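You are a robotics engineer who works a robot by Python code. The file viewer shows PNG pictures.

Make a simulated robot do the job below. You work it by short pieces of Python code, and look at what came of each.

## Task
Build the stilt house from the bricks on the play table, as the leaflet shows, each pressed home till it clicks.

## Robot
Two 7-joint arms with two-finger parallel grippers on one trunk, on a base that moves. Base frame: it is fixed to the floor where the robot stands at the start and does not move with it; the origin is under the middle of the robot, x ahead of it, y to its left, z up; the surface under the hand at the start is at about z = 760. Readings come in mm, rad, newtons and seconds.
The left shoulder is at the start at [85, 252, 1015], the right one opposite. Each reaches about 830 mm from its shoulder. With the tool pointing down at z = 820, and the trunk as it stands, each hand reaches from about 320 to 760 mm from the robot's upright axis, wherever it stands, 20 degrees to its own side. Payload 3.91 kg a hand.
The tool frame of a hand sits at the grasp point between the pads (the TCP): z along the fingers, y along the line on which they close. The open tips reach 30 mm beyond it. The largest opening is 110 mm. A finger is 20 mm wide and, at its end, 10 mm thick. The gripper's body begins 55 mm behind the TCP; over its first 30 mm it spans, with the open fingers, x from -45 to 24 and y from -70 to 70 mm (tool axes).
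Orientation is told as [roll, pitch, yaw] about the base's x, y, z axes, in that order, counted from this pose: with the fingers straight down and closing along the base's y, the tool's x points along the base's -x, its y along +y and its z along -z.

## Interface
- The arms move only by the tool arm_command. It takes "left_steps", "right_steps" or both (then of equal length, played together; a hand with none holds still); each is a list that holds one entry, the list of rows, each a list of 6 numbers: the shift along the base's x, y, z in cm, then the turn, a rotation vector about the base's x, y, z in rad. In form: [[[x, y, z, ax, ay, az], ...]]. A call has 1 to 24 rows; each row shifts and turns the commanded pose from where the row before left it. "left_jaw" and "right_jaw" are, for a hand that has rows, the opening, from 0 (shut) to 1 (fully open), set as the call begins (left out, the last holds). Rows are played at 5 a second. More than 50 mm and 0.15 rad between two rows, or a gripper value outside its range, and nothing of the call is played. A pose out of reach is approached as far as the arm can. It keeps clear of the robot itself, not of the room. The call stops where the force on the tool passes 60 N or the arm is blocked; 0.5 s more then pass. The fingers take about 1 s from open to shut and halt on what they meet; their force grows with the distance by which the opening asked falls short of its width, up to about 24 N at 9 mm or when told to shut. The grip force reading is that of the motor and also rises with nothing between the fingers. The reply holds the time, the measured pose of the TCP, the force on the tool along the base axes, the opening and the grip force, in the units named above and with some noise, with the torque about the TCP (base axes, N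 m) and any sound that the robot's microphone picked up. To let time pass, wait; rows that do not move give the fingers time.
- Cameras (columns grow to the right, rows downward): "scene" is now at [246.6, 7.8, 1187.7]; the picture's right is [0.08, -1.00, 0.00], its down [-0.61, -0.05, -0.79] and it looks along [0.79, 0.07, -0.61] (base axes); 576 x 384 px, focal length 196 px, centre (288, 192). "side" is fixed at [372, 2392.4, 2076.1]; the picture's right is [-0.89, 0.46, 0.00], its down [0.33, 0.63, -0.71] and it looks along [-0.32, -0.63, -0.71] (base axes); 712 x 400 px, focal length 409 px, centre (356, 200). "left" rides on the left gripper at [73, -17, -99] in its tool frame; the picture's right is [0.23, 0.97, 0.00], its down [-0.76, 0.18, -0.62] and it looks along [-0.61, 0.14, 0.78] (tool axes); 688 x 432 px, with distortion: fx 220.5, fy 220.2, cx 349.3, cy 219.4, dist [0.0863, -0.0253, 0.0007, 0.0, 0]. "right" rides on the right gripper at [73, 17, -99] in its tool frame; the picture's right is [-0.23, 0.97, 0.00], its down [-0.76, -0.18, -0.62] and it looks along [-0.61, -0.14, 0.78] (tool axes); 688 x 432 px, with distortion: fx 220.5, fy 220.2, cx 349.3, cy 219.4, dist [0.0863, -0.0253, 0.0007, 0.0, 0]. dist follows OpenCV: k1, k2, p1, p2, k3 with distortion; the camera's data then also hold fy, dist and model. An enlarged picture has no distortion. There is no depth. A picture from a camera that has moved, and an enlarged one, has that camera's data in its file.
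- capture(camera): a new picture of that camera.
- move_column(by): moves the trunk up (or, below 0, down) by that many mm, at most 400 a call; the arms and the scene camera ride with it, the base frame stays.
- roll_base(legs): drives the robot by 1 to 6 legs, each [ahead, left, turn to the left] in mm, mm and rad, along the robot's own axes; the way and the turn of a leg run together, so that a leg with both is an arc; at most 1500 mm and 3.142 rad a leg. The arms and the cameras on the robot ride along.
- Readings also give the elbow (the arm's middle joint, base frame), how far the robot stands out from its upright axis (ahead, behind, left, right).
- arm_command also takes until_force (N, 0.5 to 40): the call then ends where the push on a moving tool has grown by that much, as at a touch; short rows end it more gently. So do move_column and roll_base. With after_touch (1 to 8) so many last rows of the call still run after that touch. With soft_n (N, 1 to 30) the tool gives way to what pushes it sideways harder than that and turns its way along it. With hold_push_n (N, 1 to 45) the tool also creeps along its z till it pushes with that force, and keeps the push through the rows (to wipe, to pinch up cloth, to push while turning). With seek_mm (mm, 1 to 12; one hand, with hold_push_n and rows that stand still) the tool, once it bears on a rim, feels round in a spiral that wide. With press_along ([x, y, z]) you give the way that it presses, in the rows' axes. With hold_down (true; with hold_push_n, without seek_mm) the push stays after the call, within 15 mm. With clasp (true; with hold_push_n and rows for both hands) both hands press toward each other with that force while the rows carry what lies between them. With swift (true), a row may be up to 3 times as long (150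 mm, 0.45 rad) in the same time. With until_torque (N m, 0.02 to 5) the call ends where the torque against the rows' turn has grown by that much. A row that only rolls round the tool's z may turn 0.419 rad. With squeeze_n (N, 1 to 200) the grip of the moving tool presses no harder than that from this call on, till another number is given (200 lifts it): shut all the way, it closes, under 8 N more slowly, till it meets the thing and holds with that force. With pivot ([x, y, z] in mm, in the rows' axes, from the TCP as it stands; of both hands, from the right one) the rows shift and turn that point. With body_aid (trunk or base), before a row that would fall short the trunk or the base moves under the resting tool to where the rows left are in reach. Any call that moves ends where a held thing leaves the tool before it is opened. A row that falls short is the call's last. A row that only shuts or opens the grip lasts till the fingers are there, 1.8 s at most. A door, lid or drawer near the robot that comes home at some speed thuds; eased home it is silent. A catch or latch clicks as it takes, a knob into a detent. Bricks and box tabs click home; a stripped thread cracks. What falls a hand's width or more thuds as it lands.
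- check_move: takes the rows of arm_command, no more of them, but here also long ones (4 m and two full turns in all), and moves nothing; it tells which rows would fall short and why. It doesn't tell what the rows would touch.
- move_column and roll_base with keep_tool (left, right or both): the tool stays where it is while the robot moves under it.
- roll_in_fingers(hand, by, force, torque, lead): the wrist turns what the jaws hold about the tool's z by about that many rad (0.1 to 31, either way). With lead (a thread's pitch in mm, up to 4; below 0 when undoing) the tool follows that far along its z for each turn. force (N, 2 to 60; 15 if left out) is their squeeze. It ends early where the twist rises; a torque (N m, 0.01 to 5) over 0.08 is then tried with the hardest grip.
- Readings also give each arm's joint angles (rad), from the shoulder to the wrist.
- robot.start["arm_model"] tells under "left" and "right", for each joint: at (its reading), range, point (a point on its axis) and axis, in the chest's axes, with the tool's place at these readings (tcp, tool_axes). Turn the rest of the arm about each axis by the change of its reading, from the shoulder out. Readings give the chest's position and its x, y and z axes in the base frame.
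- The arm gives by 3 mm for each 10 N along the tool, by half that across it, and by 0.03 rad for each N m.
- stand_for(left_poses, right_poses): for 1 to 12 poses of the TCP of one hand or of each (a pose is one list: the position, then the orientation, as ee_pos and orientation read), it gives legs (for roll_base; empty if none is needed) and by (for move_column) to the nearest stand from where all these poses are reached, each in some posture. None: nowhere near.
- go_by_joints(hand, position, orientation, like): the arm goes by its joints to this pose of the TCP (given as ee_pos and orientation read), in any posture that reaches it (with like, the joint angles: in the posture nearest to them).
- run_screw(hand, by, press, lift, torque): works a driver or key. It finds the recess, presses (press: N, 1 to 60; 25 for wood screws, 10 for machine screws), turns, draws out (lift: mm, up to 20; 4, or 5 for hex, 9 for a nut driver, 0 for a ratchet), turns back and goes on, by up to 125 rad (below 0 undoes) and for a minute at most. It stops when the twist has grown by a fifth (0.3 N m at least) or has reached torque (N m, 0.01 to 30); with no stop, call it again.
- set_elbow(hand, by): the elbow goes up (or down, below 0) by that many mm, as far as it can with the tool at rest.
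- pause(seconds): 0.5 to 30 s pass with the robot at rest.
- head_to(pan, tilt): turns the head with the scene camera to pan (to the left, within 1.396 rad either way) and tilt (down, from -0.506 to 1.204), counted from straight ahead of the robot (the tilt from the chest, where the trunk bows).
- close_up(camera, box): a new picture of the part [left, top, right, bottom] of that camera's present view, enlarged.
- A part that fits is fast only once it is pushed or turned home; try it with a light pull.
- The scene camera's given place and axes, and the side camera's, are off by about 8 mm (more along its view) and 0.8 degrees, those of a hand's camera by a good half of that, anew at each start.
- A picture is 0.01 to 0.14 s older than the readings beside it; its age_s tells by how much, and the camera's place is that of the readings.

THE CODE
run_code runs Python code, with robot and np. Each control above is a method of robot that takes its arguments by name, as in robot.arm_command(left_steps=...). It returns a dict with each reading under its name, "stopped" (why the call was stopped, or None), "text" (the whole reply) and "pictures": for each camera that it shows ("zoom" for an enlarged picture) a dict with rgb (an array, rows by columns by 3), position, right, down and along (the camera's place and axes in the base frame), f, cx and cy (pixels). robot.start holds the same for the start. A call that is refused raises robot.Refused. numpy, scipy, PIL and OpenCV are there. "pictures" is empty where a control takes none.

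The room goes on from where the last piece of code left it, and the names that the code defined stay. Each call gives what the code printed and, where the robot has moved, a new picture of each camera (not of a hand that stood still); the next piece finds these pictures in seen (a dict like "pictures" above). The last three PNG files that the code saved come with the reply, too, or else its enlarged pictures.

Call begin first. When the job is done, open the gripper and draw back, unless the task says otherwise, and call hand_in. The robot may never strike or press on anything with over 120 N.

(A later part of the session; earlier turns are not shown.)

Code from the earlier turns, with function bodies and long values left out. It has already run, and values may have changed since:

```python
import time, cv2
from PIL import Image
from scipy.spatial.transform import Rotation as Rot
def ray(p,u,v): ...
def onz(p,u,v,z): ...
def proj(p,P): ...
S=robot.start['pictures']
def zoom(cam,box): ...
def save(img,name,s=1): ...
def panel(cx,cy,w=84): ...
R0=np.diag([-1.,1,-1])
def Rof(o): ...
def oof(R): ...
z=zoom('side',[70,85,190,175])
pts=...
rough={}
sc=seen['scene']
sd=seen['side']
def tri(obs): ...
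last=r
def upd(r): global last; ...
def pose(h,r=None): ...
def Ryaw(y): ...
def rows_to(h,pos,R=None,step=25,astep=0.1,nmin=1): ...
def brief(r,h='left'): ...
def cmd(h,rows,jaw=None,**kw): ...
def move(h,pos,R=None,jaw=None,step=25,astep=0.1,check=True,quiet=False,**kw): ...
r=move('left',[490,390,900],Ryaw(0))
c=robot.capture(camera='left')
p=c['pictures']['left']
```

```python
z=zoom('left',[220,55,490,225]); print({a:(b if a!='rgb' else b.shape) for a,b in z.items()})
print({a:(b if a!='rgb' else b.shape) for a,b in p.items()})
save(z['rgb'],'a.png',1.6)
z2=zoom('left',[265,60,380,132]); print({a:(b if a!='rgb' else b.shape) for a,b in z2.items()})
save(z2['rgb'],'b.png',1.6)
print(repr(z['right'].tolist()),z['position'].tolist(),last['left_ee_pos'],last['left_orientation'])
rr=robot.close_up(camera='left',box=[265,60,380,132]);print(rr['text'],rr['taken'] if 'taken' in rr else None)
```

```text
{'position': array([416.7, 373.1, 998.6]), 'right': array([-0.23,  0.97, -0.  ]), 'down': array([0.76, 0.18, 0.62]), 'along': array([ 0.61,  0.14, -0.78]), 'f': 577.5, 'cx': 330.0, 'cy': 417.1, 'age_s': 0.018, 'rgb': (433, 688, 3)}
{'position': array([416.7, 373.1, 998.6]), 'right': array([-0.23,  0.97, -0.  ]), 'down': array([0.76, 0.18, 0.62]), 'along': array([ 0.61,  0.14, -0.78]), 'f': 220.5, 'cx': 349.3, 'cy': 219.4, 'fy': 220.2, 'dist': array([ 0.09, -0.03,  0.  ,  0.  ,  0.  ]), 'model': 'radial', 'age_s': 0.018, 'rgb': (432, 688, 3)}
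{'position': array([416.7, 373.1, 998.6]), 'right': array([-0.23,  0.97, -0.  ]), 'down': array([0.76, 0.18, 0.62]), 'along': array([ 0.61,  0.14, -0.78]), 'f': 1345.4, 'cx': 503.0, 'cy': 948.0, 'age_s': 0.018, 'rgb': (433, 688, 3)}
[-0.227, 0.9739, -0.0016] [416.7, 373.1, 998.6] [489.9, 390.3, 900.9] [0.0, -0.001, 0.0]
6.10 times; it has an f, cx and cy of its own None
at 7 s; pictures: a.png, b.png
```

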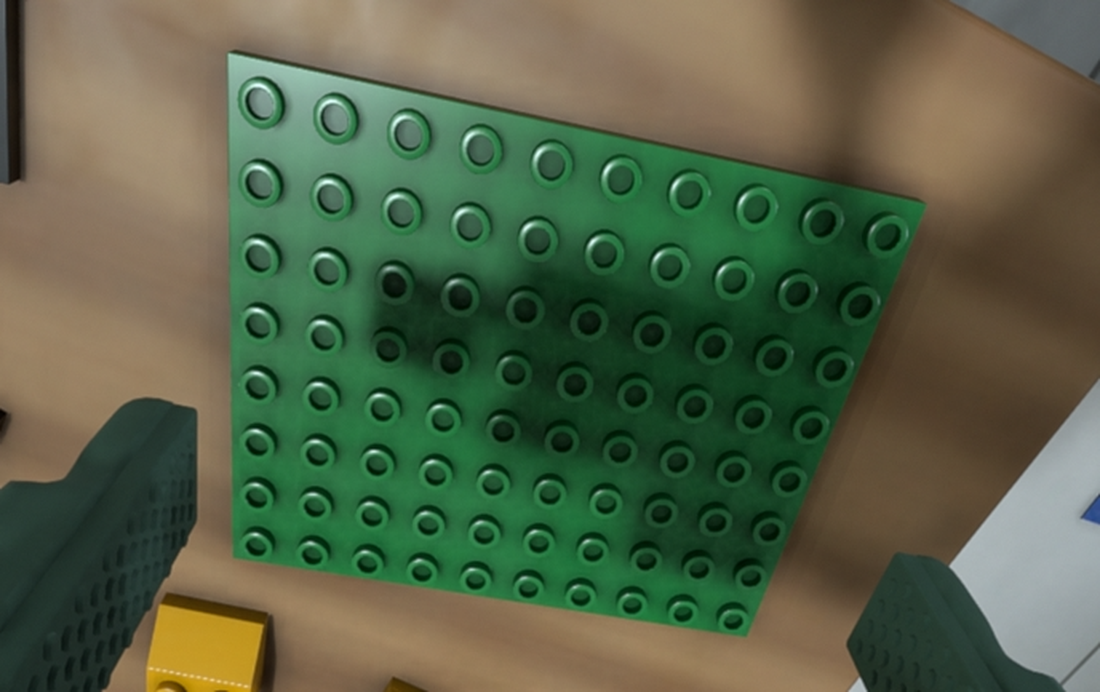

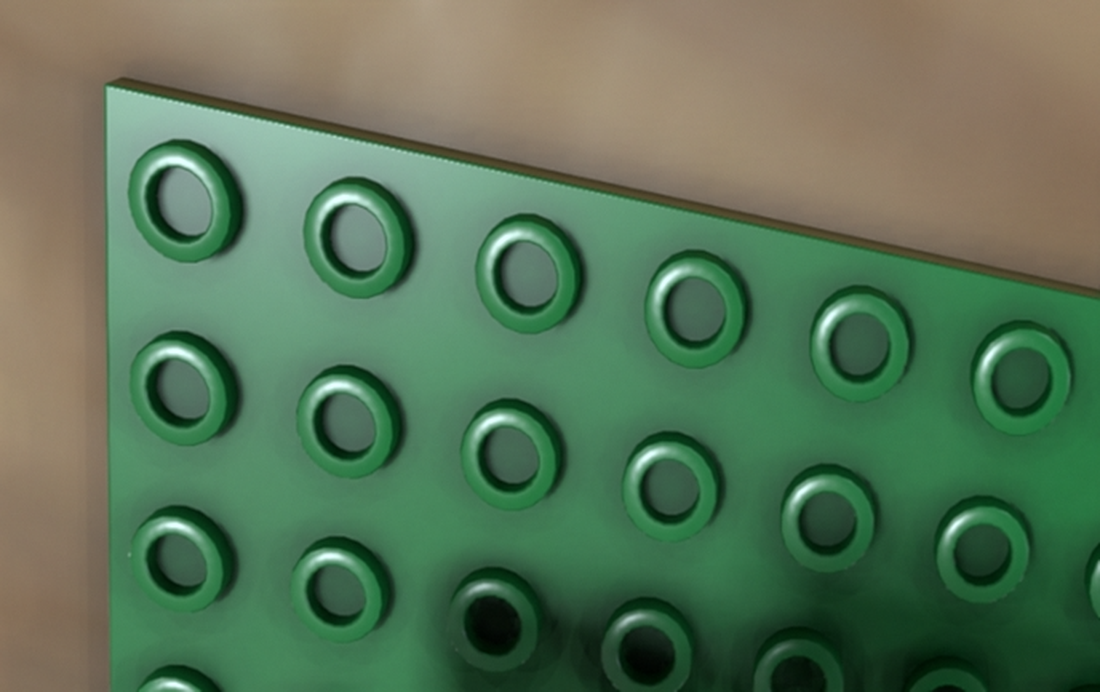

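```python
np.set_printoptions(precision=4)
for i in range(4):
    z=zoom('left',[220,55,490,225]);print(z['position'],z['right'],z['along'])
for i in range(5):
    r=upd(robot.pause(seconds=0.5));z=zoom('left',[220,55,490,225]);print(r['left_ee_pos'],r['left_orientation'],z['position'],z['right'],z['along'])
np.set_printoptions(precision=2)
for k,uv in dict(a=(229,54),b=(925,203),c=(747,636),d=(233,557)).items(): print(k,onz(z,uv[0]/1.6,uv[1]/1.6,766.4))
```

```text
[416.7 373.1 998.6] [-0.227   0.9739 -0.0016] [ 0.607   0.1402 -0.7822]
[416.7 373.1 998.6] [-0.227   0.9739 -0.0016] [ 0.607   0.1402 -0.7822]
[416.7 373.1 998.6] [-0.227   0.9739 -0.0016] [ 0.607   0.1402 -0.7822]
[416.7 373.1 998.6] [-0.227   0.9739 -0.0016] [ 0.607   0.1402 -0.7822]
[490.1, 390.5, 899.9] [0.0, -0.001, 0.0] [414.9 372.7 998.8] [-0.2285  0.9735 -0.0002] [ 0.6068  0.1422 -0.782 ]
[490.1, 390.6, 900.0] [0.0, -0.001, 0.0] [414.9 372.8 998.9] [-0.2286  0.9735 -0.0003] [ 0.6068  0.1422 -0.782 ]
[490.1, 390.6, 900.0] [0.0, -0.001, 0.0] [414.9 372.8 998.9] [-0.2286  0.9735 -0.0003] [ 0.6067  0.1422 -0.782 ]
[490.1, 390.6, 900.0] [0.0, -0.001, 0.0] [414.9 372.8 998.9] [-0.2286  0.9735 -0.0003] [ 0.6067  0.1422 -0.7821]
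[490.1, 390.6, 900.0] [0.0, -0.001, 0.0] [414.9 372.8 998.9] [-0.2286  0.9735 -0.0002] [ 0.6067  0.1422 -0.7821]
a [448.99 316.11 766.4 ]
b [441.62 472.68 766.4 ]
c [567.34 478.98 766.4 ]
d [574.73 321.23 766.4 ]
at 10 s; pictures: scene, side, 050_zoom.png, 052_zoom.png, 054_zoom.png
```

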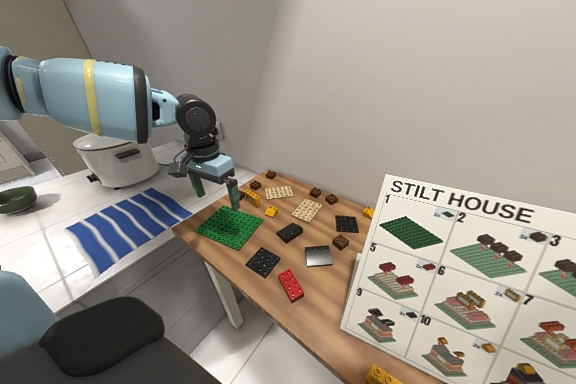

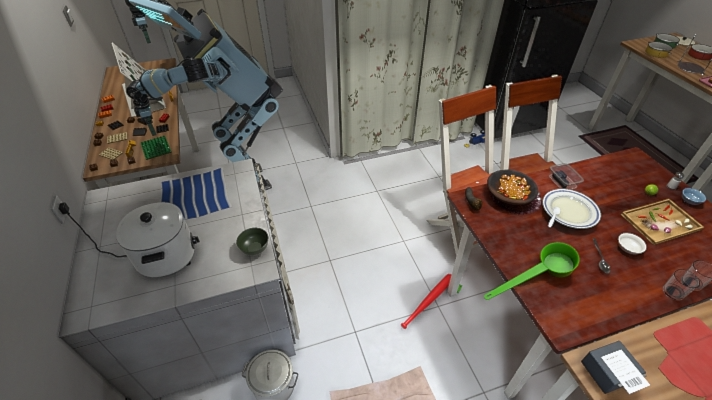

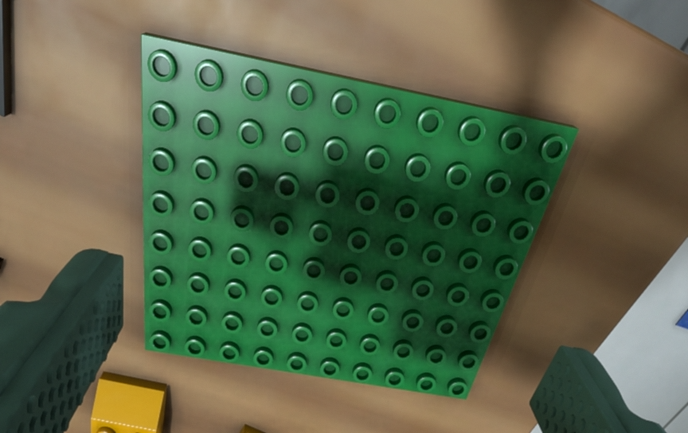

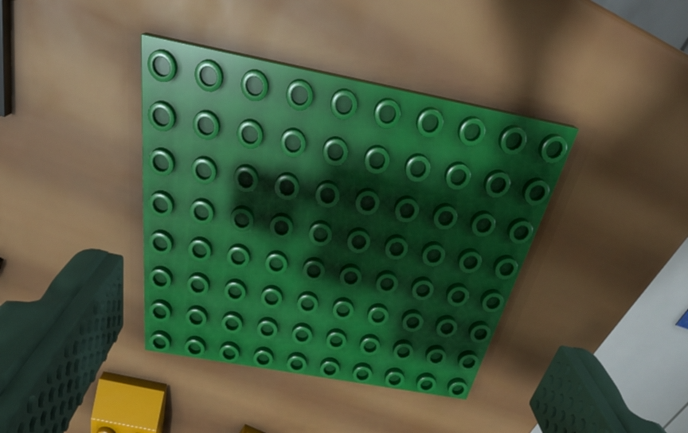

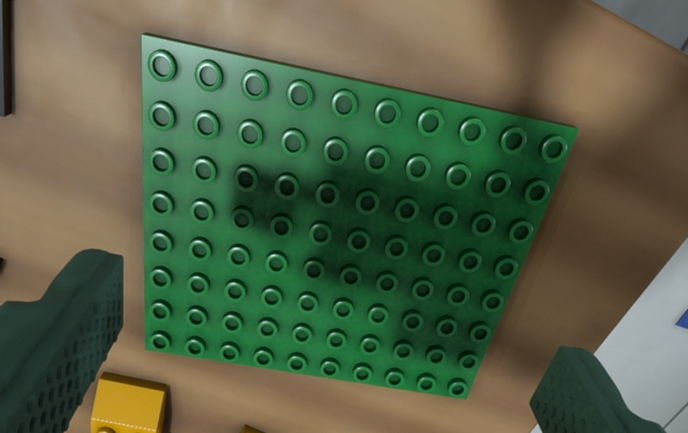

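```python
def settle(t=0.6): return upd(robot.pause(seconds=t))
def tiny(): Image.new('RGB',(8,8)).save('t.png')
def fullpic(cam): return robot.capture(camera=cam)['pictures'][cam]
def zoom_on(cam,P,margin=12,minw=113,full=None):
    f=full or fullpic(cam)
    uv=proj(f,P);H,W=f['rgb'].shape[:2]
    lo=uv.min(0)-margin;hi=uv.max(0)+margin;c=(lo+hi)/2
    w=max(hi[0]-lo[0],(hi[1]-lo[1])*W/H,minw);w=min(w,W-1);h=w*H/W
    c[0]=np.clip(c[0],w/2,W-w/2);c[1]=np.clip(c[1],h/2,H-h/2)
    z=zoom(cam,[c[0]-w/2,c[1]-h/2,c[0]+w/2,c[1]+h/2])
    z['cam']=cam
    if cam in('left','right'):
        z['tp'],z['tR']=pose(cam);z['w']=last[cam+'_gripper_width']
    return z
GC=np.array([[449,316,766],[441.6,472.7,766],[567.3,479,766],[574.7,321.2,766]])
gc=GC.mean(0)
cal=[]
def calview(yaw,h,roll=0,pitch=0,off=(0,0)):
    R=Rot.from_euler('z',yaw).as_matrix()@Rof([roll,pitch,0])
    # put plate centre at tool-frame direction through the gap between the fingers
    cam_t=np.array([73,-17,-99.]);aim_t=np.array([12,-6,30.])
    d=R@(aim_t-cam_t);s=(gc[2]-(h+(R@cam_t)[2]))/d[2]
    pos=gc-d*s-R@cam_t;pos[:2]+=off
    move('left',pos,R,quiet=True);settle(1.0)
    z=zoom_on('left',GC);cal.append(z);print(yaw,h,pose('left')[0])
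for a in [(0,900),(0,960),(0,870,0,0.25),(0,890,0.25,0),(0,890,-0.25,-0.2),(-0.8,900),(-1.57,900),(-1.57,950,0,0.2),(0.8,900),(1.57,900)]:
    try: calview(*a)
    except Exception as e: print(a,e)
def sheet(ims,name,cols=3,s=1):
    H=min(i.shape[0] for i in ims);W=min(i.shape[1] for i in ims)
    ims=[i[:H,:W] for i in ims]
    while len(ims)%cols: ims.append(np.zeros_like(ims[0]))
    save(np.vstack([np.hstack(ims[i:i+cols]) for i in range(0,len(ims),cols)]),name,s)
sheet([c['rgb'] for c in cal],'a.png',4,0.5)
```

```text
0 900 [470.5 393.5 899.9]
0 960 [443.2 389.  961.2]
0 870 [511.2 396.1 869.7]
0 890 [474.5 363.  889.4]
0 890 [444.5 429.3 891. ]
-0.8 900 [480.  422.6 898.6]
-1.57 900 [506.1 436.3 900.2]
-1.57 950 [501.3 417.4 951.2]
0.8 900 [484.8 369.  900.9]
1.57 900 [511.1 358.9 900.7]
at 38 s; pictures: scene, left, side, a.png
```

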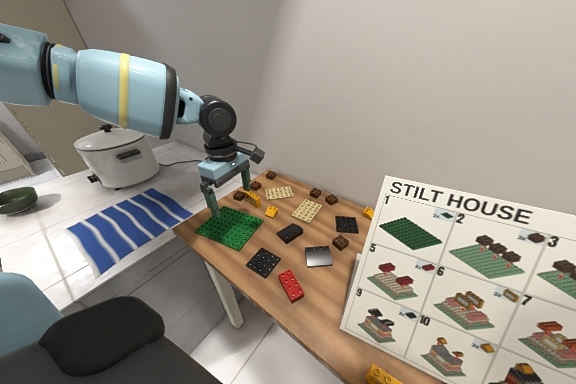

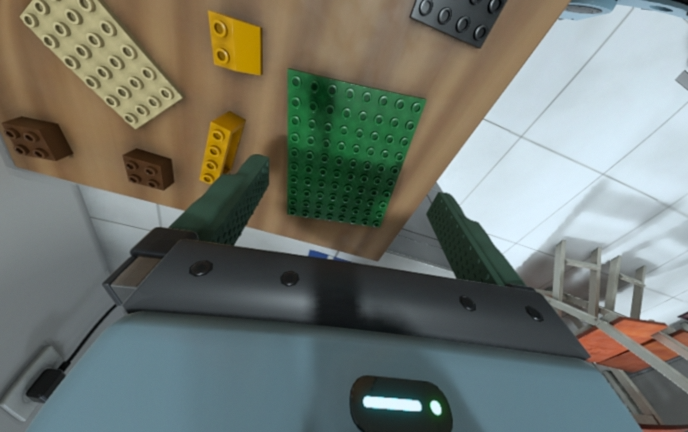

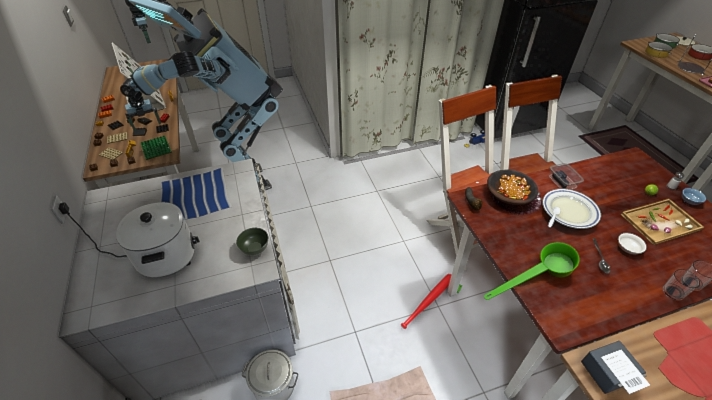

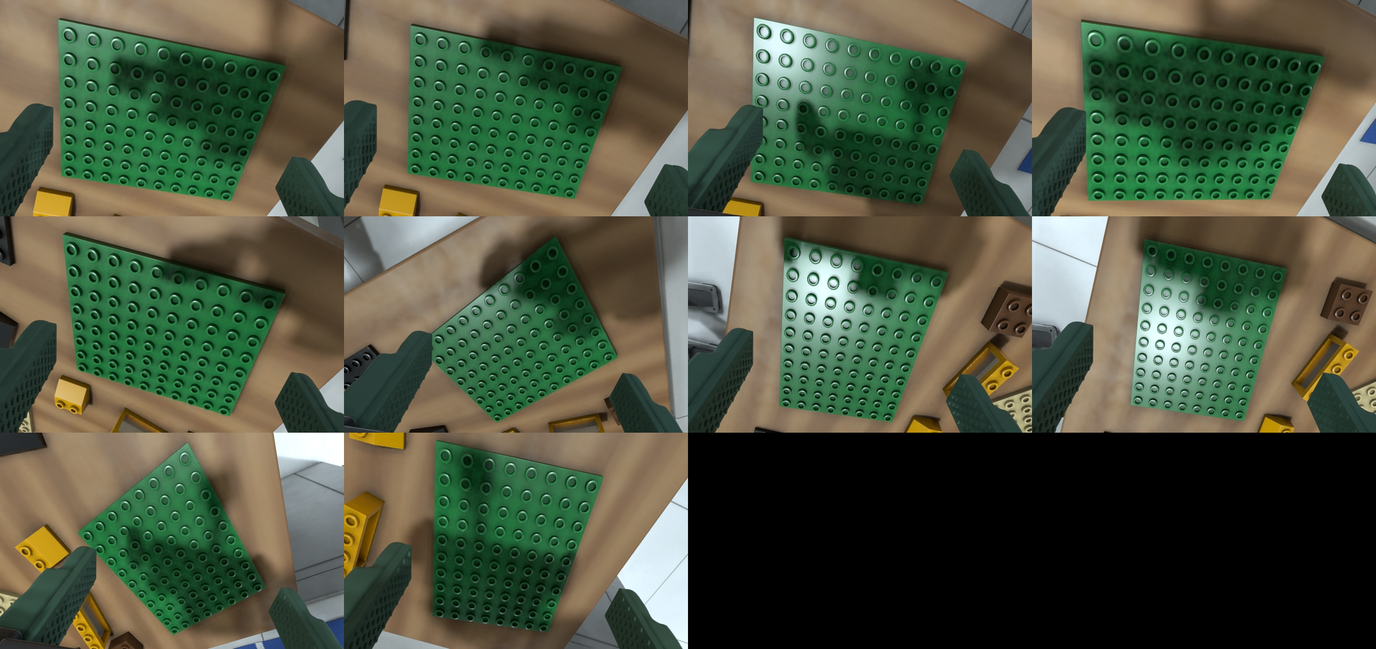

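```python
src=r'''
from scipy.optimize import least_squares
from scipy.ndimage import map_coordinates, gaussian_filter
PITCH=16.0; GAP=0.2; SR=4.8; SH=3.6; HB=19.2; HP=6.4; LIP=3.4
class Model:
    def __init__(s,na,nb,h,slope=False,lip=None,pitch=None):
        P=pitch or PITCH
        s.na,s.nb,s.h,s.slope=na,nb,h,slope
        a=(na*P-GAP)/2;b=(nb*P-GAP)/2;s.a=a;s.b=b
        lip=LIP if lip is None else lip
        prof=[(-a,0),(a,0),(a,lip),(-a+P-GAP/2,h),(-a,h)] if slope else [(-a,0),(a,0),(a,h),(-a,h)]
        n=len(prof)
        s.V=np.array([(x,-b,z) for x,z in prof]+[(x,b,z) for x,z in prof],float)
        N=[];D=[]
        for i in range(n):
            (x0,z0),(x1,z1)=prof[i],prof[(i+1)%n];v=np.array([z1-z0,0,-(x1-x0)]);v=v/np.linalg.norm(v)
            N.append(v);D.append(v@np.array([x0,0,z0]))
        N+=[np.array([0,-1.,0]),np.array([0,1.,0])];D+=[b,b]
        s.N=np.array(N);s.D=np.array(D);s.E=[]
        for i in range(n):
            j=(i+1)%n
            s.E+=[(i,j,i,n),(i+n,j+n,i,n+1),(i,i+n,(i-1)%n,i)]
        s.S=np.array([((i-(na-1)/2)*P,(j-(nb-1)/2)*P,h) for i in range(1 if slope else na) for j in range(nb)])
    def samples(s,c,ds=1.5,studs=True,ns=16):
        # c: camera position in the local frame -> points, tangents, kind (0 silhouette,1 crease,2 stud top,3 stud base,4 bottom edge)
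        fr=s.N@c-s.D>0;P=[];T=[];K=[]
        for i,j,f,g in s.E:
            if fr[f] or fr[g]:
                d=s.V[j]-s.V[i];L=np.linalg.norm(d);m=max(1,int((L-1.5)/ds));t=(np.arange(m)+.5)/m*(L-1.5)/L+0.75/L
                k=1 if(fr[f] and fr[g]) else 0
                if s.V[i,2]==0 and s.V[j,2]==0:k=4
                P.append(s.V[i]+t[:,None]*d);T.append(np.tile(d/L,(m,1)));K+=[k]*m
        if studs:
            an=np.arange(ns)*2*np.pi/ns;u=np.c_[np.cos(an),np.sin(an),0*an];tt=np.c_[-np.sin(an),np.cos(an),0*an]
            for q in s.S:
                v=c-q;e=(u@v-SR)/np.linalg.norm(v)
                m=e>0.08;P.append(q+SR*u[m]);T.append(tt[m]);K+=[3]*m.sum()
                m=e<-0.08;P.append(q+STR*u[m]+[0,0,STH]);T.append(tt[m]);K+=[2]*m.sum()
        return np.vstack(P),np.vstack(T),np.array(K)
    def hides(s,c,P,eps=0.4,studs=True):
        d=c-P;L=np.linalg.norm(d,axis=1);d=d/L[:,None]
        num=(s.D-0.05)[None]-P@s.N.T;den=d@s.N.T
        with np.errstate(divide='ignore',invalid='ignore'): t=num/den
        t0=np.where(den<0,t,-np.inf).max(1);t1=np.where(den>0,t,np.inf).min(1)
        h=(np.minimum(t1,L)>np.maximum(t0,eps))
        if studs and len(s.S):
            q=P[:,None,:]-s.S[None];dz=d[:,2:3]
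            ta=np.maximum((0-q[...,2])/dz,1.0);tb=(SH-q[...,2])/dz
            dd=(d[:,:2]**2).sum(1)[:,None]+1e-9
            tc=np.clip(-(q[...,0]*d[:,0:1]+q[...,1]*d[:,1:2])/dd,ta,np.maximum(ta,tb))
            rr=(q[...,0]+tc*d[:,0:1])**2+(q[...,1]+tc*d[:,1:2])**2
            h|=((tb>ta)&(rr<(SR-0.02)**2)).any(1)
        return h
STR=4.6;STH=3.0
CAL={'left':np.zeros(6),'right':np.zeros(6),'scene':np.zeros(6),'side':np.zeros(6)};PIXOFF=np.zeros(2)
def camof(z,c=None):
    c=CAL[z.get('cam','scene')] if c is None else c
    Rc=np.c_[z['right'],z['down'],z['along']];U,_,Vt=np.linalg.svd(Rc);Rc=U@Vt
    return np.array(z['position'])+Rc@c[:3],Rc@Rot.from_rotvec(c[3:6]).as_matrix()
def pj(z,cam,P):
    q=(P-cam[0])@cam[1]
    return np.c_[q[:,0]/q[:,2]*z['f']+z['cx'],q[:,1]/q[:,2]*z['f']+z['cy']]+PIXOFF
def back(z,u,v,h):
    o,Rc=camof(z);d=Rc@np.array([(u-PIXOFF[0]-z['cx'])/z['f'],(v-PIXOFF[1]-z['cy'])/z['f'],1]);return o+d*(h-o[2])/d[2]
def Rz(a): return Rot.from_rotvec([0,0,a]).as_matrix()
def prep(z,sig=0.9):
    key=('g',sig)
    if key not in z:
        im=np.sqrt(z['rgb'].astype(np.float32)+6)*12
        z[key]=(np.dstack([gaussian_filter(im[...,k],sig,order=(0,1)) for k in range(3)]),np.dstack([gaussian_filter(im[...,k],sig,order=(1,0)) for k in range(3)]))
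    return z[key]
def samp(img,uv):
    sh=uv.shape[:-1];f=uv.reshape(-1,2)
    return np.stack([map_coordinates(img[...,k],[f[:,1],f[:,0]],order=1,mode='constant') for k in range(3)],-1).reshape(*sh,3)
def finger_hide(z,cam,P,grow=1.5):
    if 'tp' not in z: return np.zeros(len(P),bool)
    c=(cam[0]-z['tp'])@z['tR'];Q=(P-z['tp'])@z['tR'];w=z['w']/2;h=np.zeros(len(P),bool)
    bx=[((-45,-75,-200),(24+grow,75,-55+grow))]
    for sg in(1,-1):
        for (t,z0,z1) in FING:
            y=sorted([sg*(w-0.3*grow),sg*(w+t+grow)]);bx.append(((-10-grow,y[0],z0),(10+grow,y[1],z1+grow)))
    d=c-Q
    for lo,hi in bx:
        with np.errstate(divide='ignore',invalid='ignore'):
            a=(np.array(lo)-Q)/d;b=(np.array(hi)-Q)/d
        h|=np.minimum(np.maximum(a,b).min(1),1)>np.maximum(np.minimum(a,b).max(1),0)
    return h
FING=[(12,5,30),(22,-60,5)]
def visible(z,cam,M,t,R,others=(),studs=True,ds=1.5,kinds=None):
    c=(cam[0]-t)@R;P,T,K=M.samples(c,ds,studs)
    ok=~M.hides(c,P);W=P@R.T+t
    for (M2,t2,R2) in others: ok&=~M2.hides((cam[0]-t2)@R2,(W-t2)@R2)
    ok&=~finger_hide(z,cam,W)
    uv=pj(z,cam,W);H,Wd=z['rgb'].shape[:2]
    ok&=(uv[:,0]>4)&(uv[:,0]<Wd-5)&(uv[:,1]>4)&(uv[:,1]<H-5)
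    if kinds is not None: ok&=np.isin(K,kinds)
    return P[ok],T[ok],K[ok]
def normals(z,cam,W,TW):
    uv=pj(z,cam,W);t=pj(z,cam,W+0.1*TW)-uv;t/=np.linalg.norm(t,axis=1)[:,None]+1e-9
    return uv,np.c_[-t[:,1],t[:,0]]
def match(z,cam,W,TW,rng,thr=1.0,sig=0.9):
    uv,n=normals(z,cam,W,TW);gx,gy=prep(z,sig)
    s=np.arange(-rng,rng+.01,0.5);q=uv[:,None]+s[None,:,None]*n[:,None];t=np.c_[n[:,1],-n[:,0]]
    g=0
    for k in(-1.5,0,1.5):
        qq=q+k*t[:,None];g=g+samp(gx,qq)*n[:,None,0:1]+samp(gy,qq)*n[:,None,1:2]
    g=np.linalg.norm(g/3,axis=2)
    pk=np.zeros_like(g);pk[:,1:-1]=np.where((g[:,1:-1]>=g[:,:-2])&(g[:,1:-1]>g[:,2:]),g[:,1:-1],0)
    i=np.clip((np.sqrt(pk)*np.exp(-0.5*(s/(0.7*rng))**2)).argmax(1),1,len(s)-2);r=np.arange(len(g))
    a,b,c=g[r,i-1],g[r,i],g[r,i+1];off=np.clip(0.5*(a-c)/(a-2*b+c-1e-9),-1,1)*0.5
    return uv+(s[i]+off)[:,None]*n,n,pk[r,i]>thr,b
def draw(z,items,s=1.6,others=None,col=(255,0,255),studs=True):
    im=cv2.resize(z['rgb'],None,fx=s,fy=s,interpolation=cv2.INTER_CUBIC);cam=camof(z)
    for k,(M,t,R) in enumerate(items):
        P,T,K=visible(z,cam,M,t,R,[x for j,x in enumerate(items) if j!=k]+list(others or []),studs=studs)
        if len(P)==0: continue
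        for u,v in (pj(z,cam,P@R.T+t)+0.5)*s-0.5: cv2.circle(im,(int(round(u*8)),int(round(v*8))),7,col,-1,cv2.LINE_AA,3)
    return im
'''
open('vis.py','w').write(src);exec(src)
def calib(views,x,stages,studs=False,camn='left',kinds=(0,1,4)):
    # x: cal(6), plate x,y,z,yaw, pitch, hplate, pixoff(2)
    global PIXOFF
    for rng in stages:
        M=Model(8,10,x[11],pitch=x[10]);PIXOFF=x[12:14].copy();data=[]
        for z in views:
            cam=camof(z,x[:6]);R=Rz(x[9]);t=x[6:9]
            P,T,K=visible(z,cam,M,t,R,studs=studs,kinds=kinds)
            q,n,ok,g=match(z,cam,P@R.T+t,T@R.T,rng)
            data.append((z,P[ok]/[x[10],x[10],x[11]],q[ok],n[ok],K[ok]))
        def res(y,split=False):
            global PIXOFF
            PIXOFF=y[12:14];o=[]
            for z,P,q,n,K in data:
                o.append(((pj(z,camof(z,y[:6]),(P*[y[10],y[10],y[11]])@Rz(y[9]).T+y[6:9])-q)*n).sum(1))
            return o if split else np.r_[np.concatenate(o),(y[11]-6.4)*3,y[12:14]*3]
        x=least_squares(res,x,loss='soft_l1' if rng>3 else 'cauchy',f_scale=max(0.5,rng/6),x_scale=np.r_[1,1,1,.005,.005,.005,1,1,1,.01,.1,1,1,1]).x
    PIXOFF=x[12:14].copy()
    print([ (round(np.median(np.abs(e)),2),round(np.mean(e),2)) for e in res(x,True)])
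    return x
x=np.r_[np.zeros(6),gc[0],gc[1],760,0.045,16,6.4,0,0]
x=calib(cal,x,[25,20,14,10,6,4,3,2.5])
np.set_printoptions(precision=4);print(x);np.set_printoptions(precision=2)
CAL['left']=x[:6].copy()
MG=Model(8,10,x[11],pitch=x[10])
sheet([draw(cal[i],[(MG,x[6:9],Rz(x[9]))],1.2) for i in (0,4,6,9)],'a.png',2)
```

```text
[(np.float64(0.28), np.float64(0.24)), (np.float64(0.31), np.float64(-0.12)), (np.float64(0.5), np.float64(0.5)), (np.float64(0.22), np.float64(-0.21)), (np.float64(0.38), np.float64(0.45)), (np.float64(0.47), np.float64(-0.15)), (np.float64(1.38), np.float64(0.53)), (np.float64(0.39), np.float64(-0.33)), (np.float64(0.63), np.float64(0.16)), (np.float64(0.65), np.float64(-0.44))]
[ -4.5768   0.7618  -3.7235   0.0028   0.0035  -0.0005 510.5824 393.3497 762.9084   0.0464  16.1827   0.4116  -0.174    1.97  ]
at 38 s; pictures: a.png
```

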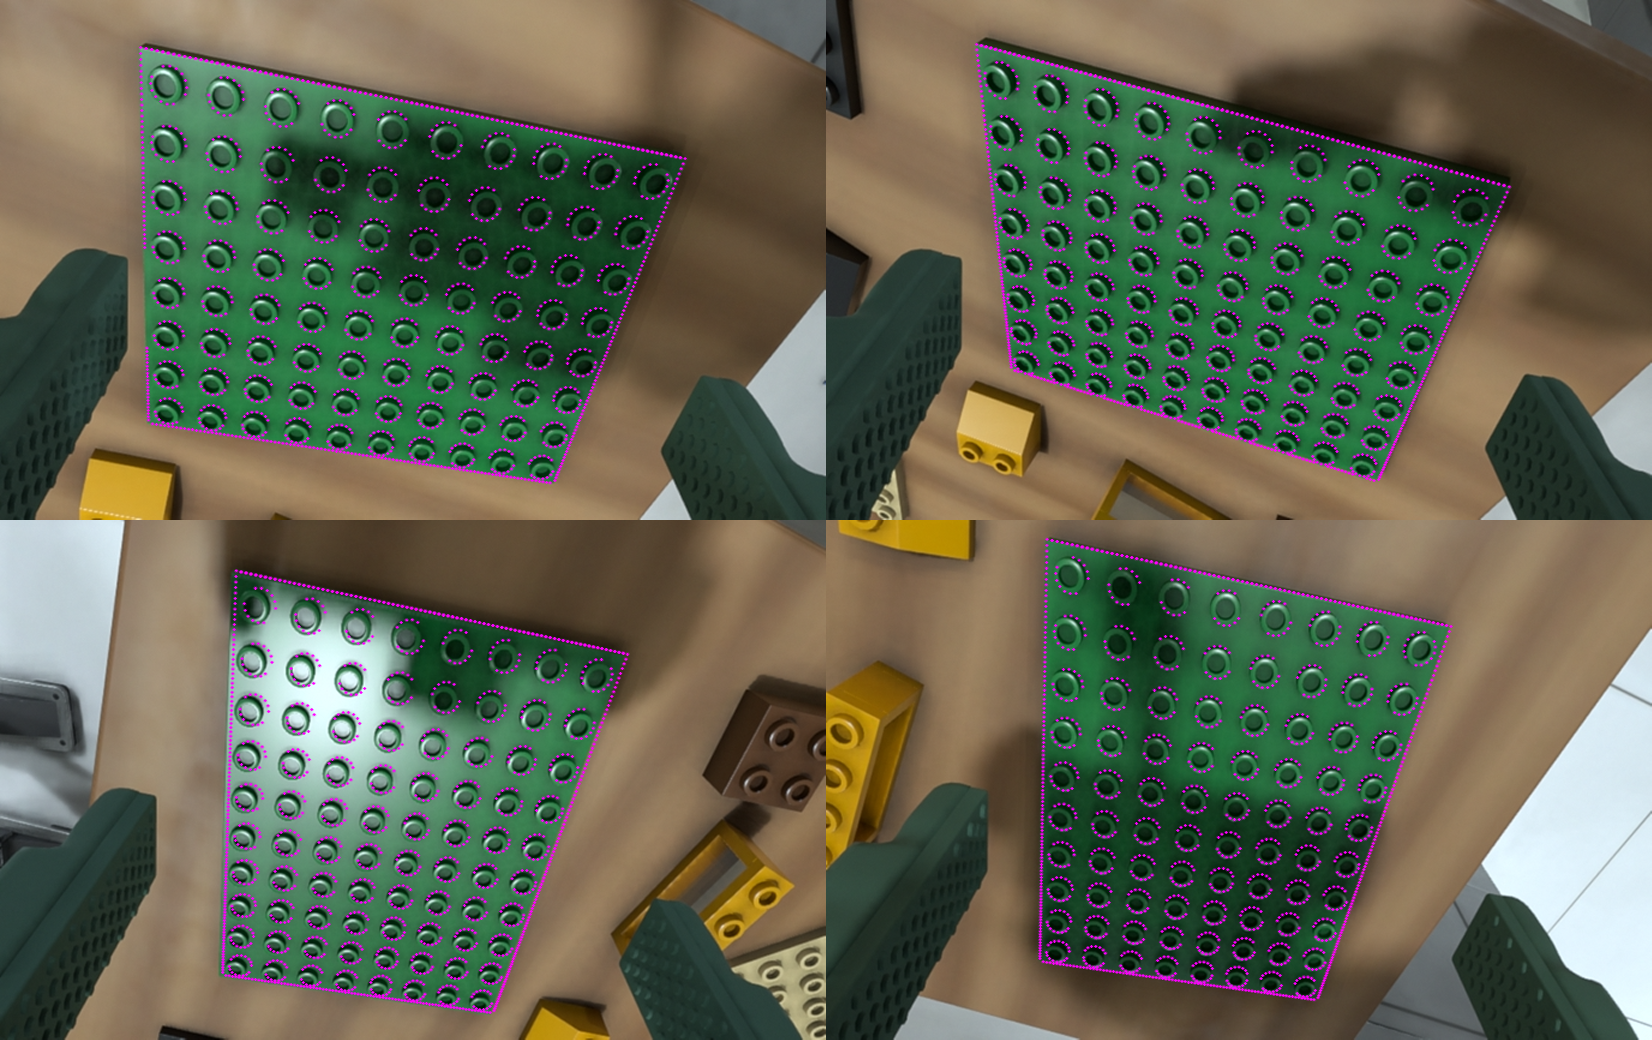

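```python
def calib(views,x,stages,kinds=(0,1),studs=False,fixp=False):
    global PIXOFF
    for rng in stages:
        M=Model(8,10,6.4,pitch=x[10]);PIXOFF=x[11:13].copy();data=[]
        for z in views:
            cam=camof(z,x[:6]);R=Rz(x[9]);t=x[6:9]
            P,T,K=visible(z,cam,M,t,R,studs=studs,kinds=kinds)
            q,n,ok,g=match(z,cam,P@R.T+t,T@R.T,rng)
            data.append((z,P[ok]/[x[10],x[10],1],q[ok],n[ok],K[ok]))
        def res(y,split=False):
            global PIXOFF
            PIXOFF=y[11:13];o=[]
            for z,P,q,n,K in data:
                o.append(((pj(z,camof(z,y[:6]),(P*[y[10],y[10],1])@Rz(y[9]).T+y[6:9])-q)*n).sum(1))
            return o if split else np.r_[np.concatenate(o),y[11:13]*20,(y[10]-16)*(1000 if fixp else 0)]
        x=least_squares(res,x,loss=lambda s:(np.array([np.log1p(s),1/(1+s),-1/(1+s)**2]) if False else np.array([np.where(np.arange(len(s))<len(s)-3,2*(np.sqrt(1+s)-1),s),np.where(np.arange(len(s))<len(s)-3,(1+s)**-.5,1),np.where(np.arange(len(s))<len(s)-3,-.5*(1+s)**-1.5,0)])),f_scale=max(0.7,rng/6),x_scale=np.r_[1,1,1,.005,.005,.005,1,1,1,.01,.1,1,1]).x
    PIXOFF=x[11:13].copy()
    print([ (float(round(np.median(np.abs(e)),2)),float(round(np.mean(e),2))) for e in res(x,True)])
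    return x
np.set_printoptions(precision=4)
x0=np.r_[x[:6],x[6],x[7],757,x[9],16.18,0,0]
x1=calib(cal,x0,[6,4,3,3]);print(x1)
x2=calib(cal,x1,[6,4,3,3],fixp=True);print(x2)
def fit(views,M,t,R,free='xyy',stages=(8,5,3,2.5,2),others=(),kinds=None,studs=True,verbose=False,wk=(1,1,.5,.4,.7)):
    t=np.array(t,float);R=R.copy()
    idx={'xyy':[0,1,5],'xyzy':[0,1,2,5],'xyz':[0,1,2],'all':[0,1,2,3,4,5]}[free]
    for rng in stages:
        data=[]
        for z in views:
            cam=camof(z)
            P,T,K=visible(z,cam,M,t,R,others,studs=studs,kinds=kinds)
            if len(P)==0: continue
            q,n,ok,g=match(z,cam,P@R.T+t,T@R.T,rng)
            data.append((z,cam,P[ok],q[ok],n[ok],np.array(wk)[K[ok]]*np.clip(g[ok]/4,0.3,1)))
        def ap(y):
            d=np.zeros(6);d[idx]=y;return t+d[:3],Rot.from_rotvec(d[3:]/30).as_matrix()@R
        def res(y):
            t2,R2=ap(y);return np.concatenate([((pj(z,cam,P@R2.T+t2)-q)*n).sum(1) for z,cam,P,q,n,w in data])
        w0=np.concatenate([d[5] for d in data]);y=np.zeros(len(idx));fs=max(0.6,rng/4)
        r0=res(y);J=np.array([(res(y+0.01*e)-r0)/0.01 for e in np.eye(len(idx))]).T
        for it in range(8):
            e=r0+J@y;w=w0/(1+(e/fs)**2)
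            y=-np.linalg.solve((J.T*w)@J+1e-3*np.eye(len(idx)),(J.T*w)@r0)
        e=res(y);t,R=ap(y)
    if verbose: print('fit',t,Rot.from_matrix(R).as_euler('xyz').round(4),'n',len(e),'med px',round(float(np.median(np.abs(e))),2))
    return t,R
for xx in (x1,x2):
    CAL['left']=xx[:6].copy();PIXOFF=xx[11:13].copy();MG=Model(8,10,6.4,pitch=xx[10])
    for z in cal: fit([z],MG,xx[6:9],Rz(xx[9]),'xyzy',stages=(5,3,2.5),kinds=(0,1),verbose=True)
    print()
np.set_printoptions(precision=2);tiny()
```

```text
[(0.3, 0.15), (0.55, 0.06), (0.47, 0.22), (0.26, -0.21), (0.49, 0.36), (0.65, -0.1), (1.74, 0.88), (0.41, -0.23), (0.74, -0.03), (0.64, -0.59)]
[ -3.9548   0.7135  -2.6348   0.0062   0.0006   0.0035 510.5958 393.3286 756.8354   0.041   16.1409  -0.0222   0.0335]
[(0.27, 0.14), (0.78, 0.05), (0.3, 0.18), (0.31, -0.28), (0.48, 0.28), (0.58, -0.09), (1.66, 1.06), (0.64, -0.29), (0.77, -0.02), (0.55, -0.53)]
[ -3.6269  -0.0321  -0.3452   0.0056  -0.0004   0.0033 510.5076 393.3857 756.8049   0.0407  16.0002  -0.0259   0.022 ]
fit [510.3607 393.2404 757.2873] [0.     0.     0.0417] n 360 med px 0.17
fit [510.3251 393.2168 756.9499] [0.     0.     0.0425] n 372 med px 0.23
fit [510.3608 393.2491 757.4193] [0.     0.     0.0417] n 342 med px 0.21
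fit [510.7165 393.5471 756.657 ] [0.     0.     0.0412] n 347 med px 0.12
fit [510.3672 393.3624 756.7576] [0.   0.   0.04] n 352 med px 0.16
fit [511.2081 393.21   756.898 ] [0.     0.     0.0406] n 338 med px 0.26
fit [509.355  392.8008 757.6389] [0.     0.     0.0388] n 372 med px 0.22
fit [510.9182 393.2329 756.7384] [0.     0.     0.0408] n 380 med px 0.18
fit [510.8281 393.8393 755.4666] [0.     0.     0.0414] n 372 med px 0.28
fit [510.9819 393.5864 756.4383] [0.     0.     0.0402] n 384 med px 0.16

fit [510.3025 393.3068 757.2283] [0.     0.     0.0414] n 373 med px 0.14
fit [510.1097 393.2014 757.2699] [0.     0.     0.0421] n 335 med px 0.19
fit [510.3275 393.3865 757.0235] [0.     0.     0.0415] n 342 med px 0.18
fit [510.6921 393.6731 756.5296] [0.     0.     0.0408] n 346 med px 0.11
fit [510.2996 393.4413 756.727 ] [0.     0.     0.0398] n 345 med px 0.14
fit [511.2203 393.2896 756.8166] [0.     0.     0.0405] n 340 med px 0.28
fit [509.393  392.845  757.5616] [0.     0.     0.0385] n 370 med px 0.24
fit [510.8805 393.332  757.0727] [0.     0.     0.0407] n 378 med px 0.2
fit [510.7383 393.8965 755.4161] [0.     0.     0.0409] n 373 med px 0.26
fit [510.8867 393.5813 756.3442] [0.     0.     0.0398] n 382 med px 0.15
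at 38 s; pictures: t.png
```

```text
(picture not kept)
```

```python
CAL['left']=x2[:6].copy();PIXOFF=np.zeros(2);MG=Model(8,10,6.4)
GT=x2[6:9].copy();GR=Rz(x2[9]);ZT=756.8
move('left',[480,393,835],Ryaw(0.04),jaw=0.3);settle(1.5)
z=zoom_on('left',np.vstack([GT+GR@[a,b,6] for a in(-64,30) for b in(-80,80)]))
t,R=fit([z],MG,GT,GR,'xyzy',kinds=(0,1),verbose=True)
z2=zoom_on('left',np.array([pose('left')[0]+pose('left')[1]@[a,b,c] for a in(-10,10) for b in(-25,25) for c in (30,10)]))
im=draw(z2,[(MG,t,R)],1.8)
tp,tR=pose('left');w=last['left_gripper_width']/2
for sg in(1,-1):
    q=pj(z2,camof(z2),np.array([tp+tR@v for v in [(10,sg*w,0),(10,sg*w,30),(-10,sg*w,30),(-10,sg*w,0),(-10,sg*w,30),(-10,sg*(w+10),30),(10,sg*(w+10),30),(10,sg*w,30)]]))
    cv2.polylines(im,[(q*1.8).astype(np.int32)],False,(255,255,0),1,cv2.LINE_AA)
save(im,'a.png');save(draw(z,[(MG,t,R)],1.3),'b.png')
```

```text
left p [479.9 392.5 836.2] o [0.001, -0.002, 0.042] F [0.4, -0.2, 0.1] w 33.7 gf 0.0 stop None 
fit [510.35 394.07 757.42] [0.   0.   0.04] n 233 med px 0.08
at 43 s; pictures: scene, left, side, a.png, b.png
```

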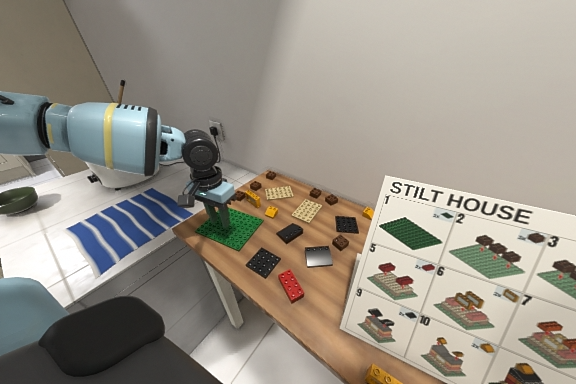

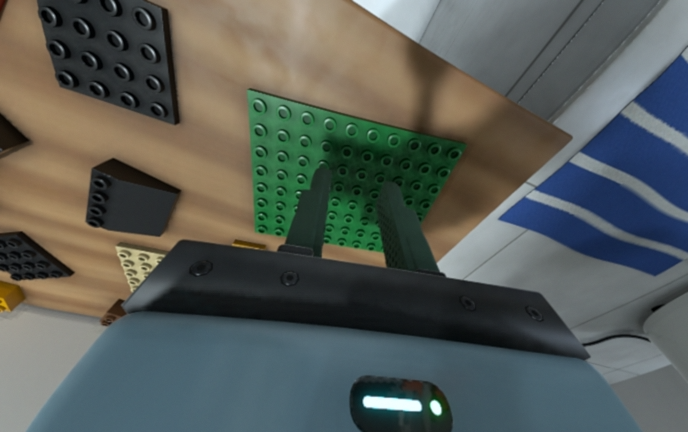

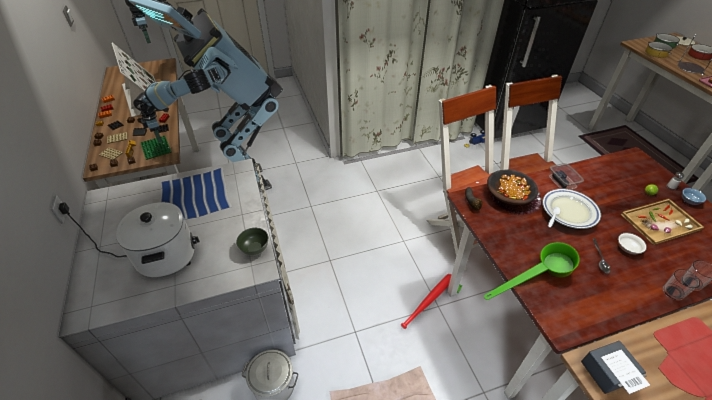

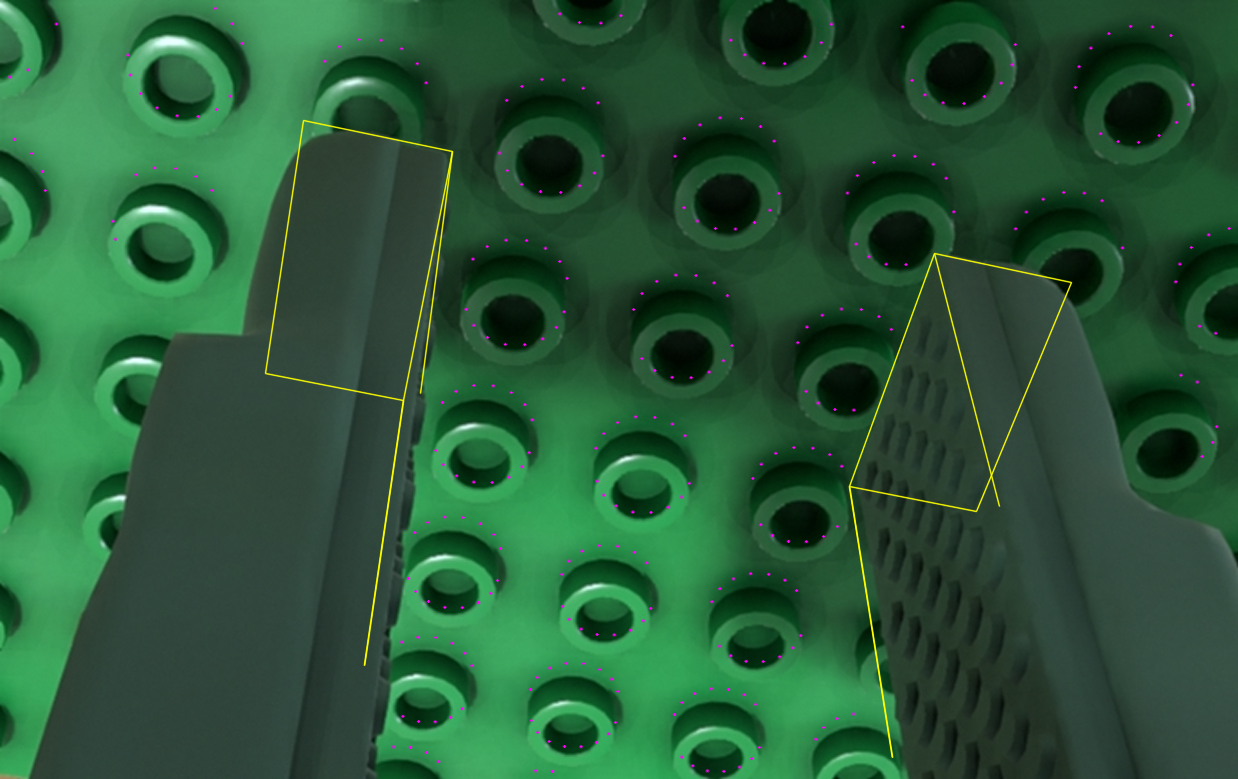

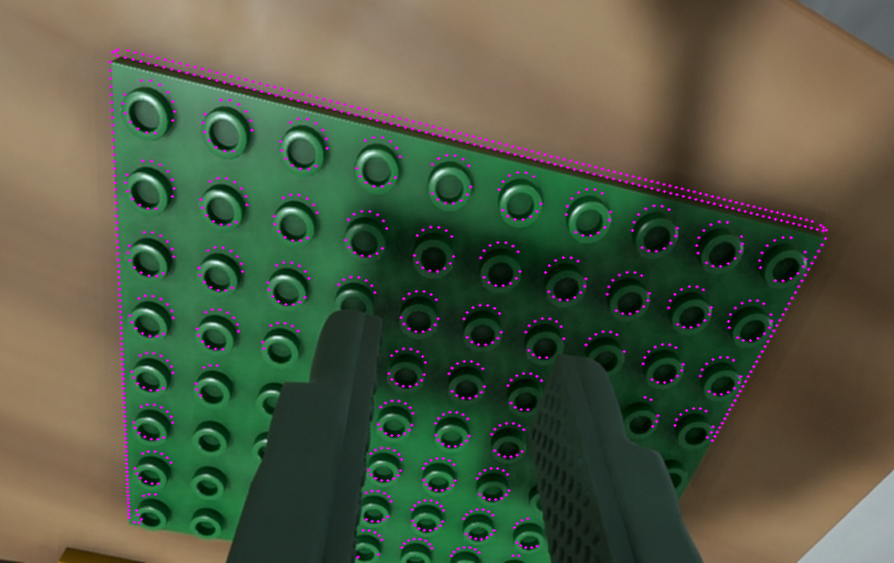

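```python
src2=r'''
SIR=3.1
def _samples(s,c,ds=1.5,studs=True,ns=16):
    P,T,K=Model._s0(s,c,ds,studs,ns)
    if not studs or not len(s.S): return P,T,K
    an=np.arange(12)*2*np.pi/12;u=np.c_[np.cos(an),np.sin(an),0*an];tt=np.c_[-np.sin(an),np.cos(an),0*an]
    Q=(s.S[:,None]+SIR*u[None]+[0,0,SIH]).reshape(-1,3)
    return np.vstack([P,Q]),np.vstack([T,np.tile(tt,(len(s.S),1))]),np.r_[K,[5]*len(Q)]
if not hasattr(Model,'_s0'): Model._s0=Model.samples
Model.samples=_samples
def coarse(views,M,t,R,rxy=6,ryaw=0.05,dxy=0.75,others=(),kinds=None,sig=1.6,nmax=350,dyaw=None,ret=False):
    t=np.array(t,float);g=np.arange(-rxy,rxy+.01,dxy);X,Y=np.meshgrid(g,g);D=np.c_[X.ravel(),Y.ravel(),0*X.ravel()]
    dyaw=dyaw or dxy/max(M.a,M.b);k=int(round(ryaw/dyaw));best=(-1,)
    for a in np.arange(-k,k+1)*dyaw:
        R2=Rz(a)@R;sc=np.zeros(len(D));nn=0
        for z in views:
            cam=camof(z);P,T,K=visible(z,cam,M,t,R2,others,kinds=kinds)
            if len(P)==0: continue
            if len(P)>nmax:
                pr=np.where(np.isin(K,(0,1,4)),2.,1.);i=np.random.RandomState(0).choice(len(P),nmax,False,pr/pr.sum());P,T=P[i],T[i]
            W=P@R2.T+t;uv,n=normals(z,cam,W,T@R2.T);gx,gy=prep(z,sig)
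            q=np.rint(pj(z,cam,(W[None]+D[:,None]).reshape(-1,3))).astype(int).reshape(len(D),len(W),2)
            H,Wd=gx.shape[:2];u=np.clip(q[...,0],0,Wd-1);v=np.clip(q[...,1],0,H-1)
            e=np.linalg.norm(gx[v,u]*n[None,:,0:1]+gy[v,u]*n[None,:,1:2],axis=2)
            e2=np.linalg.norm(gx[v,u]*n[None,:,1:2]-gy[v,u]*n[None,:,0:1],axis=2)
            sc+=np.sqrt(np.minimum(np.maximum(e-e2,0),10)).sum(1);nn+=len(W)
        sc/=max(nn,1);i=sc.argmax()
        if sc[i]>best[0]: best=(sc[i],t+D[i],R2)
    return best if ret else best[1:]
'''
open('vis2.py','w').write(src2);exec(src2)
SH=4.2;STH=4.0;SIH=4.0;SR=4.7;STR=4.6
t,R=coarse([z],MG,GT,GR,4,0.01,kinds=(0,1));print(t)
t,R=fit([z],MG,t,R,'xyzy',kinds=(0,1),stages=(4,3,2),verbose=True)
# stud params
def studfit(views,poses,kind,r0,h0):
    for rng in (6,4,3):
        data=[]
        for zz,(t,R) in zip(views,poses):
            cam=camof(zz);P,T,K=visible(zz,cam,MG,t,R,kinds=(kind,))
            c=MG.S[np.argmin(np.linalg.norm(P[:,None,:2]-MG.S[None,:,:2],axis=2),1)];u=(P-c)*[1,1,0];u/=np.linalg.norm(u,axis=1)[:,None]
            q,n,ok,g=match(zz,cam,(c+u*r0+[0,0,h0])@R.T+t,T@R.T,rng);data.append((zz,cam,t,R,c[ok],u[ok],q[ok],n[ok]))
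        f=lambda y:np.concatenate([((pj(zz,cam,(c+u*y[0]+[0,0,y[1]])@R.T+t)-q)*n).sum(1) for zz,cam,t,R,c,u,q,n in data]+[[0.01*(y[1]-h0)]])
        s=least_squares(f,[r0,h0],loss='cauchy',f_scale=0.7);r0,h0=s.x
    print(kind,r0,h0,np.median(abs(s.fun)))
vs=[z,z2]+cal;ps=[(t,R)]*2+[fit([c],MG,GT,GR,'xyzy',stages=(6,4,3,2),kinds=(0,1)) for c in cal]
for k,r0,h0 in((5,3.1,4),(2,4.6,4),(3,4.7,0)): studfit(vs,ps,k,r0,h0);studfit(vs[:2],ps[:2],k,r0,h0)
save(draw(z2,[(MG,t,R)],1.5),'a.png')
```

```text
[511.76 393.89 756.8 ]
fit [511.71 394.12 757.42] [0.   0.   0.04] n 237 med px 0.08
5 2.8954437426490096 4.430140945422547 0.3153888405271075
5 2.8974773852039126 4.4212869101589405 0.44040153929464954
2 2.935374785613093 4.309238402422496 0.22895312851984648
2 4.57462884422122 4.478844390082962 0.396319735210756
3 4.739220954328892 0.7107299152352077 0.26103138522365094
3 4.8279217541299175 0.6695875066646471 0.23404896369673647
at 43 s; pictures: a.png
```

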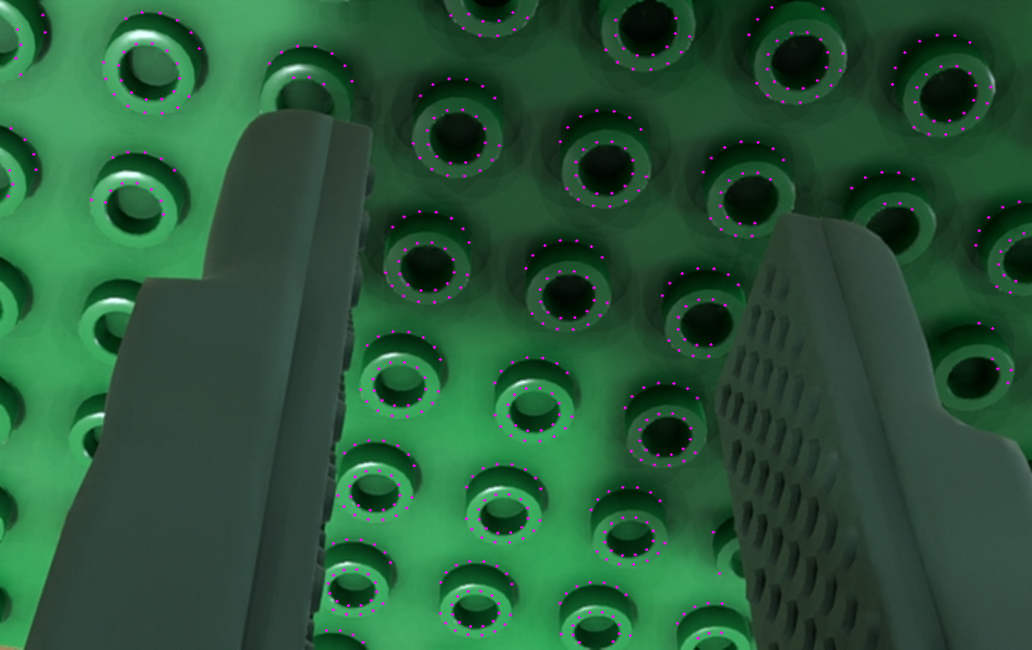

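```python
SH=4.5;STH=4.4;SIH=4.4;SR=4.7;STR=4.6;SIR=2.9
move('left',[480,393,930],Ryaw(0),jaw=1)
upd(robot.head_to(pan=0.0,tilt=0.5));settle()
zs=[zoom('scene',[0,0,575,383]),zoom('side',[20,0,220,240])]
A=zoom('side',[40,185,100,225]);B=zoom('side',[40,0,100,40]);C=zoom('side',[95,30,165,125])
print(C['rgb'].shape)
sheet([A['rgb'],B['rgb']],'a.png',2);save(C['rgb'],'b.png');save(zs[0]['rgb'],'c.png',2)
```

```text
left p [479.8 394.1 927.4] o [-0.005, 0.0, 0.0] F [0.8, 0.1, -0.7] w 109.8 gf 0.0 stop None 
(400, 712, 3)
at 46 s; pictures: scene, left, side, a.png, b.png, c.png
```

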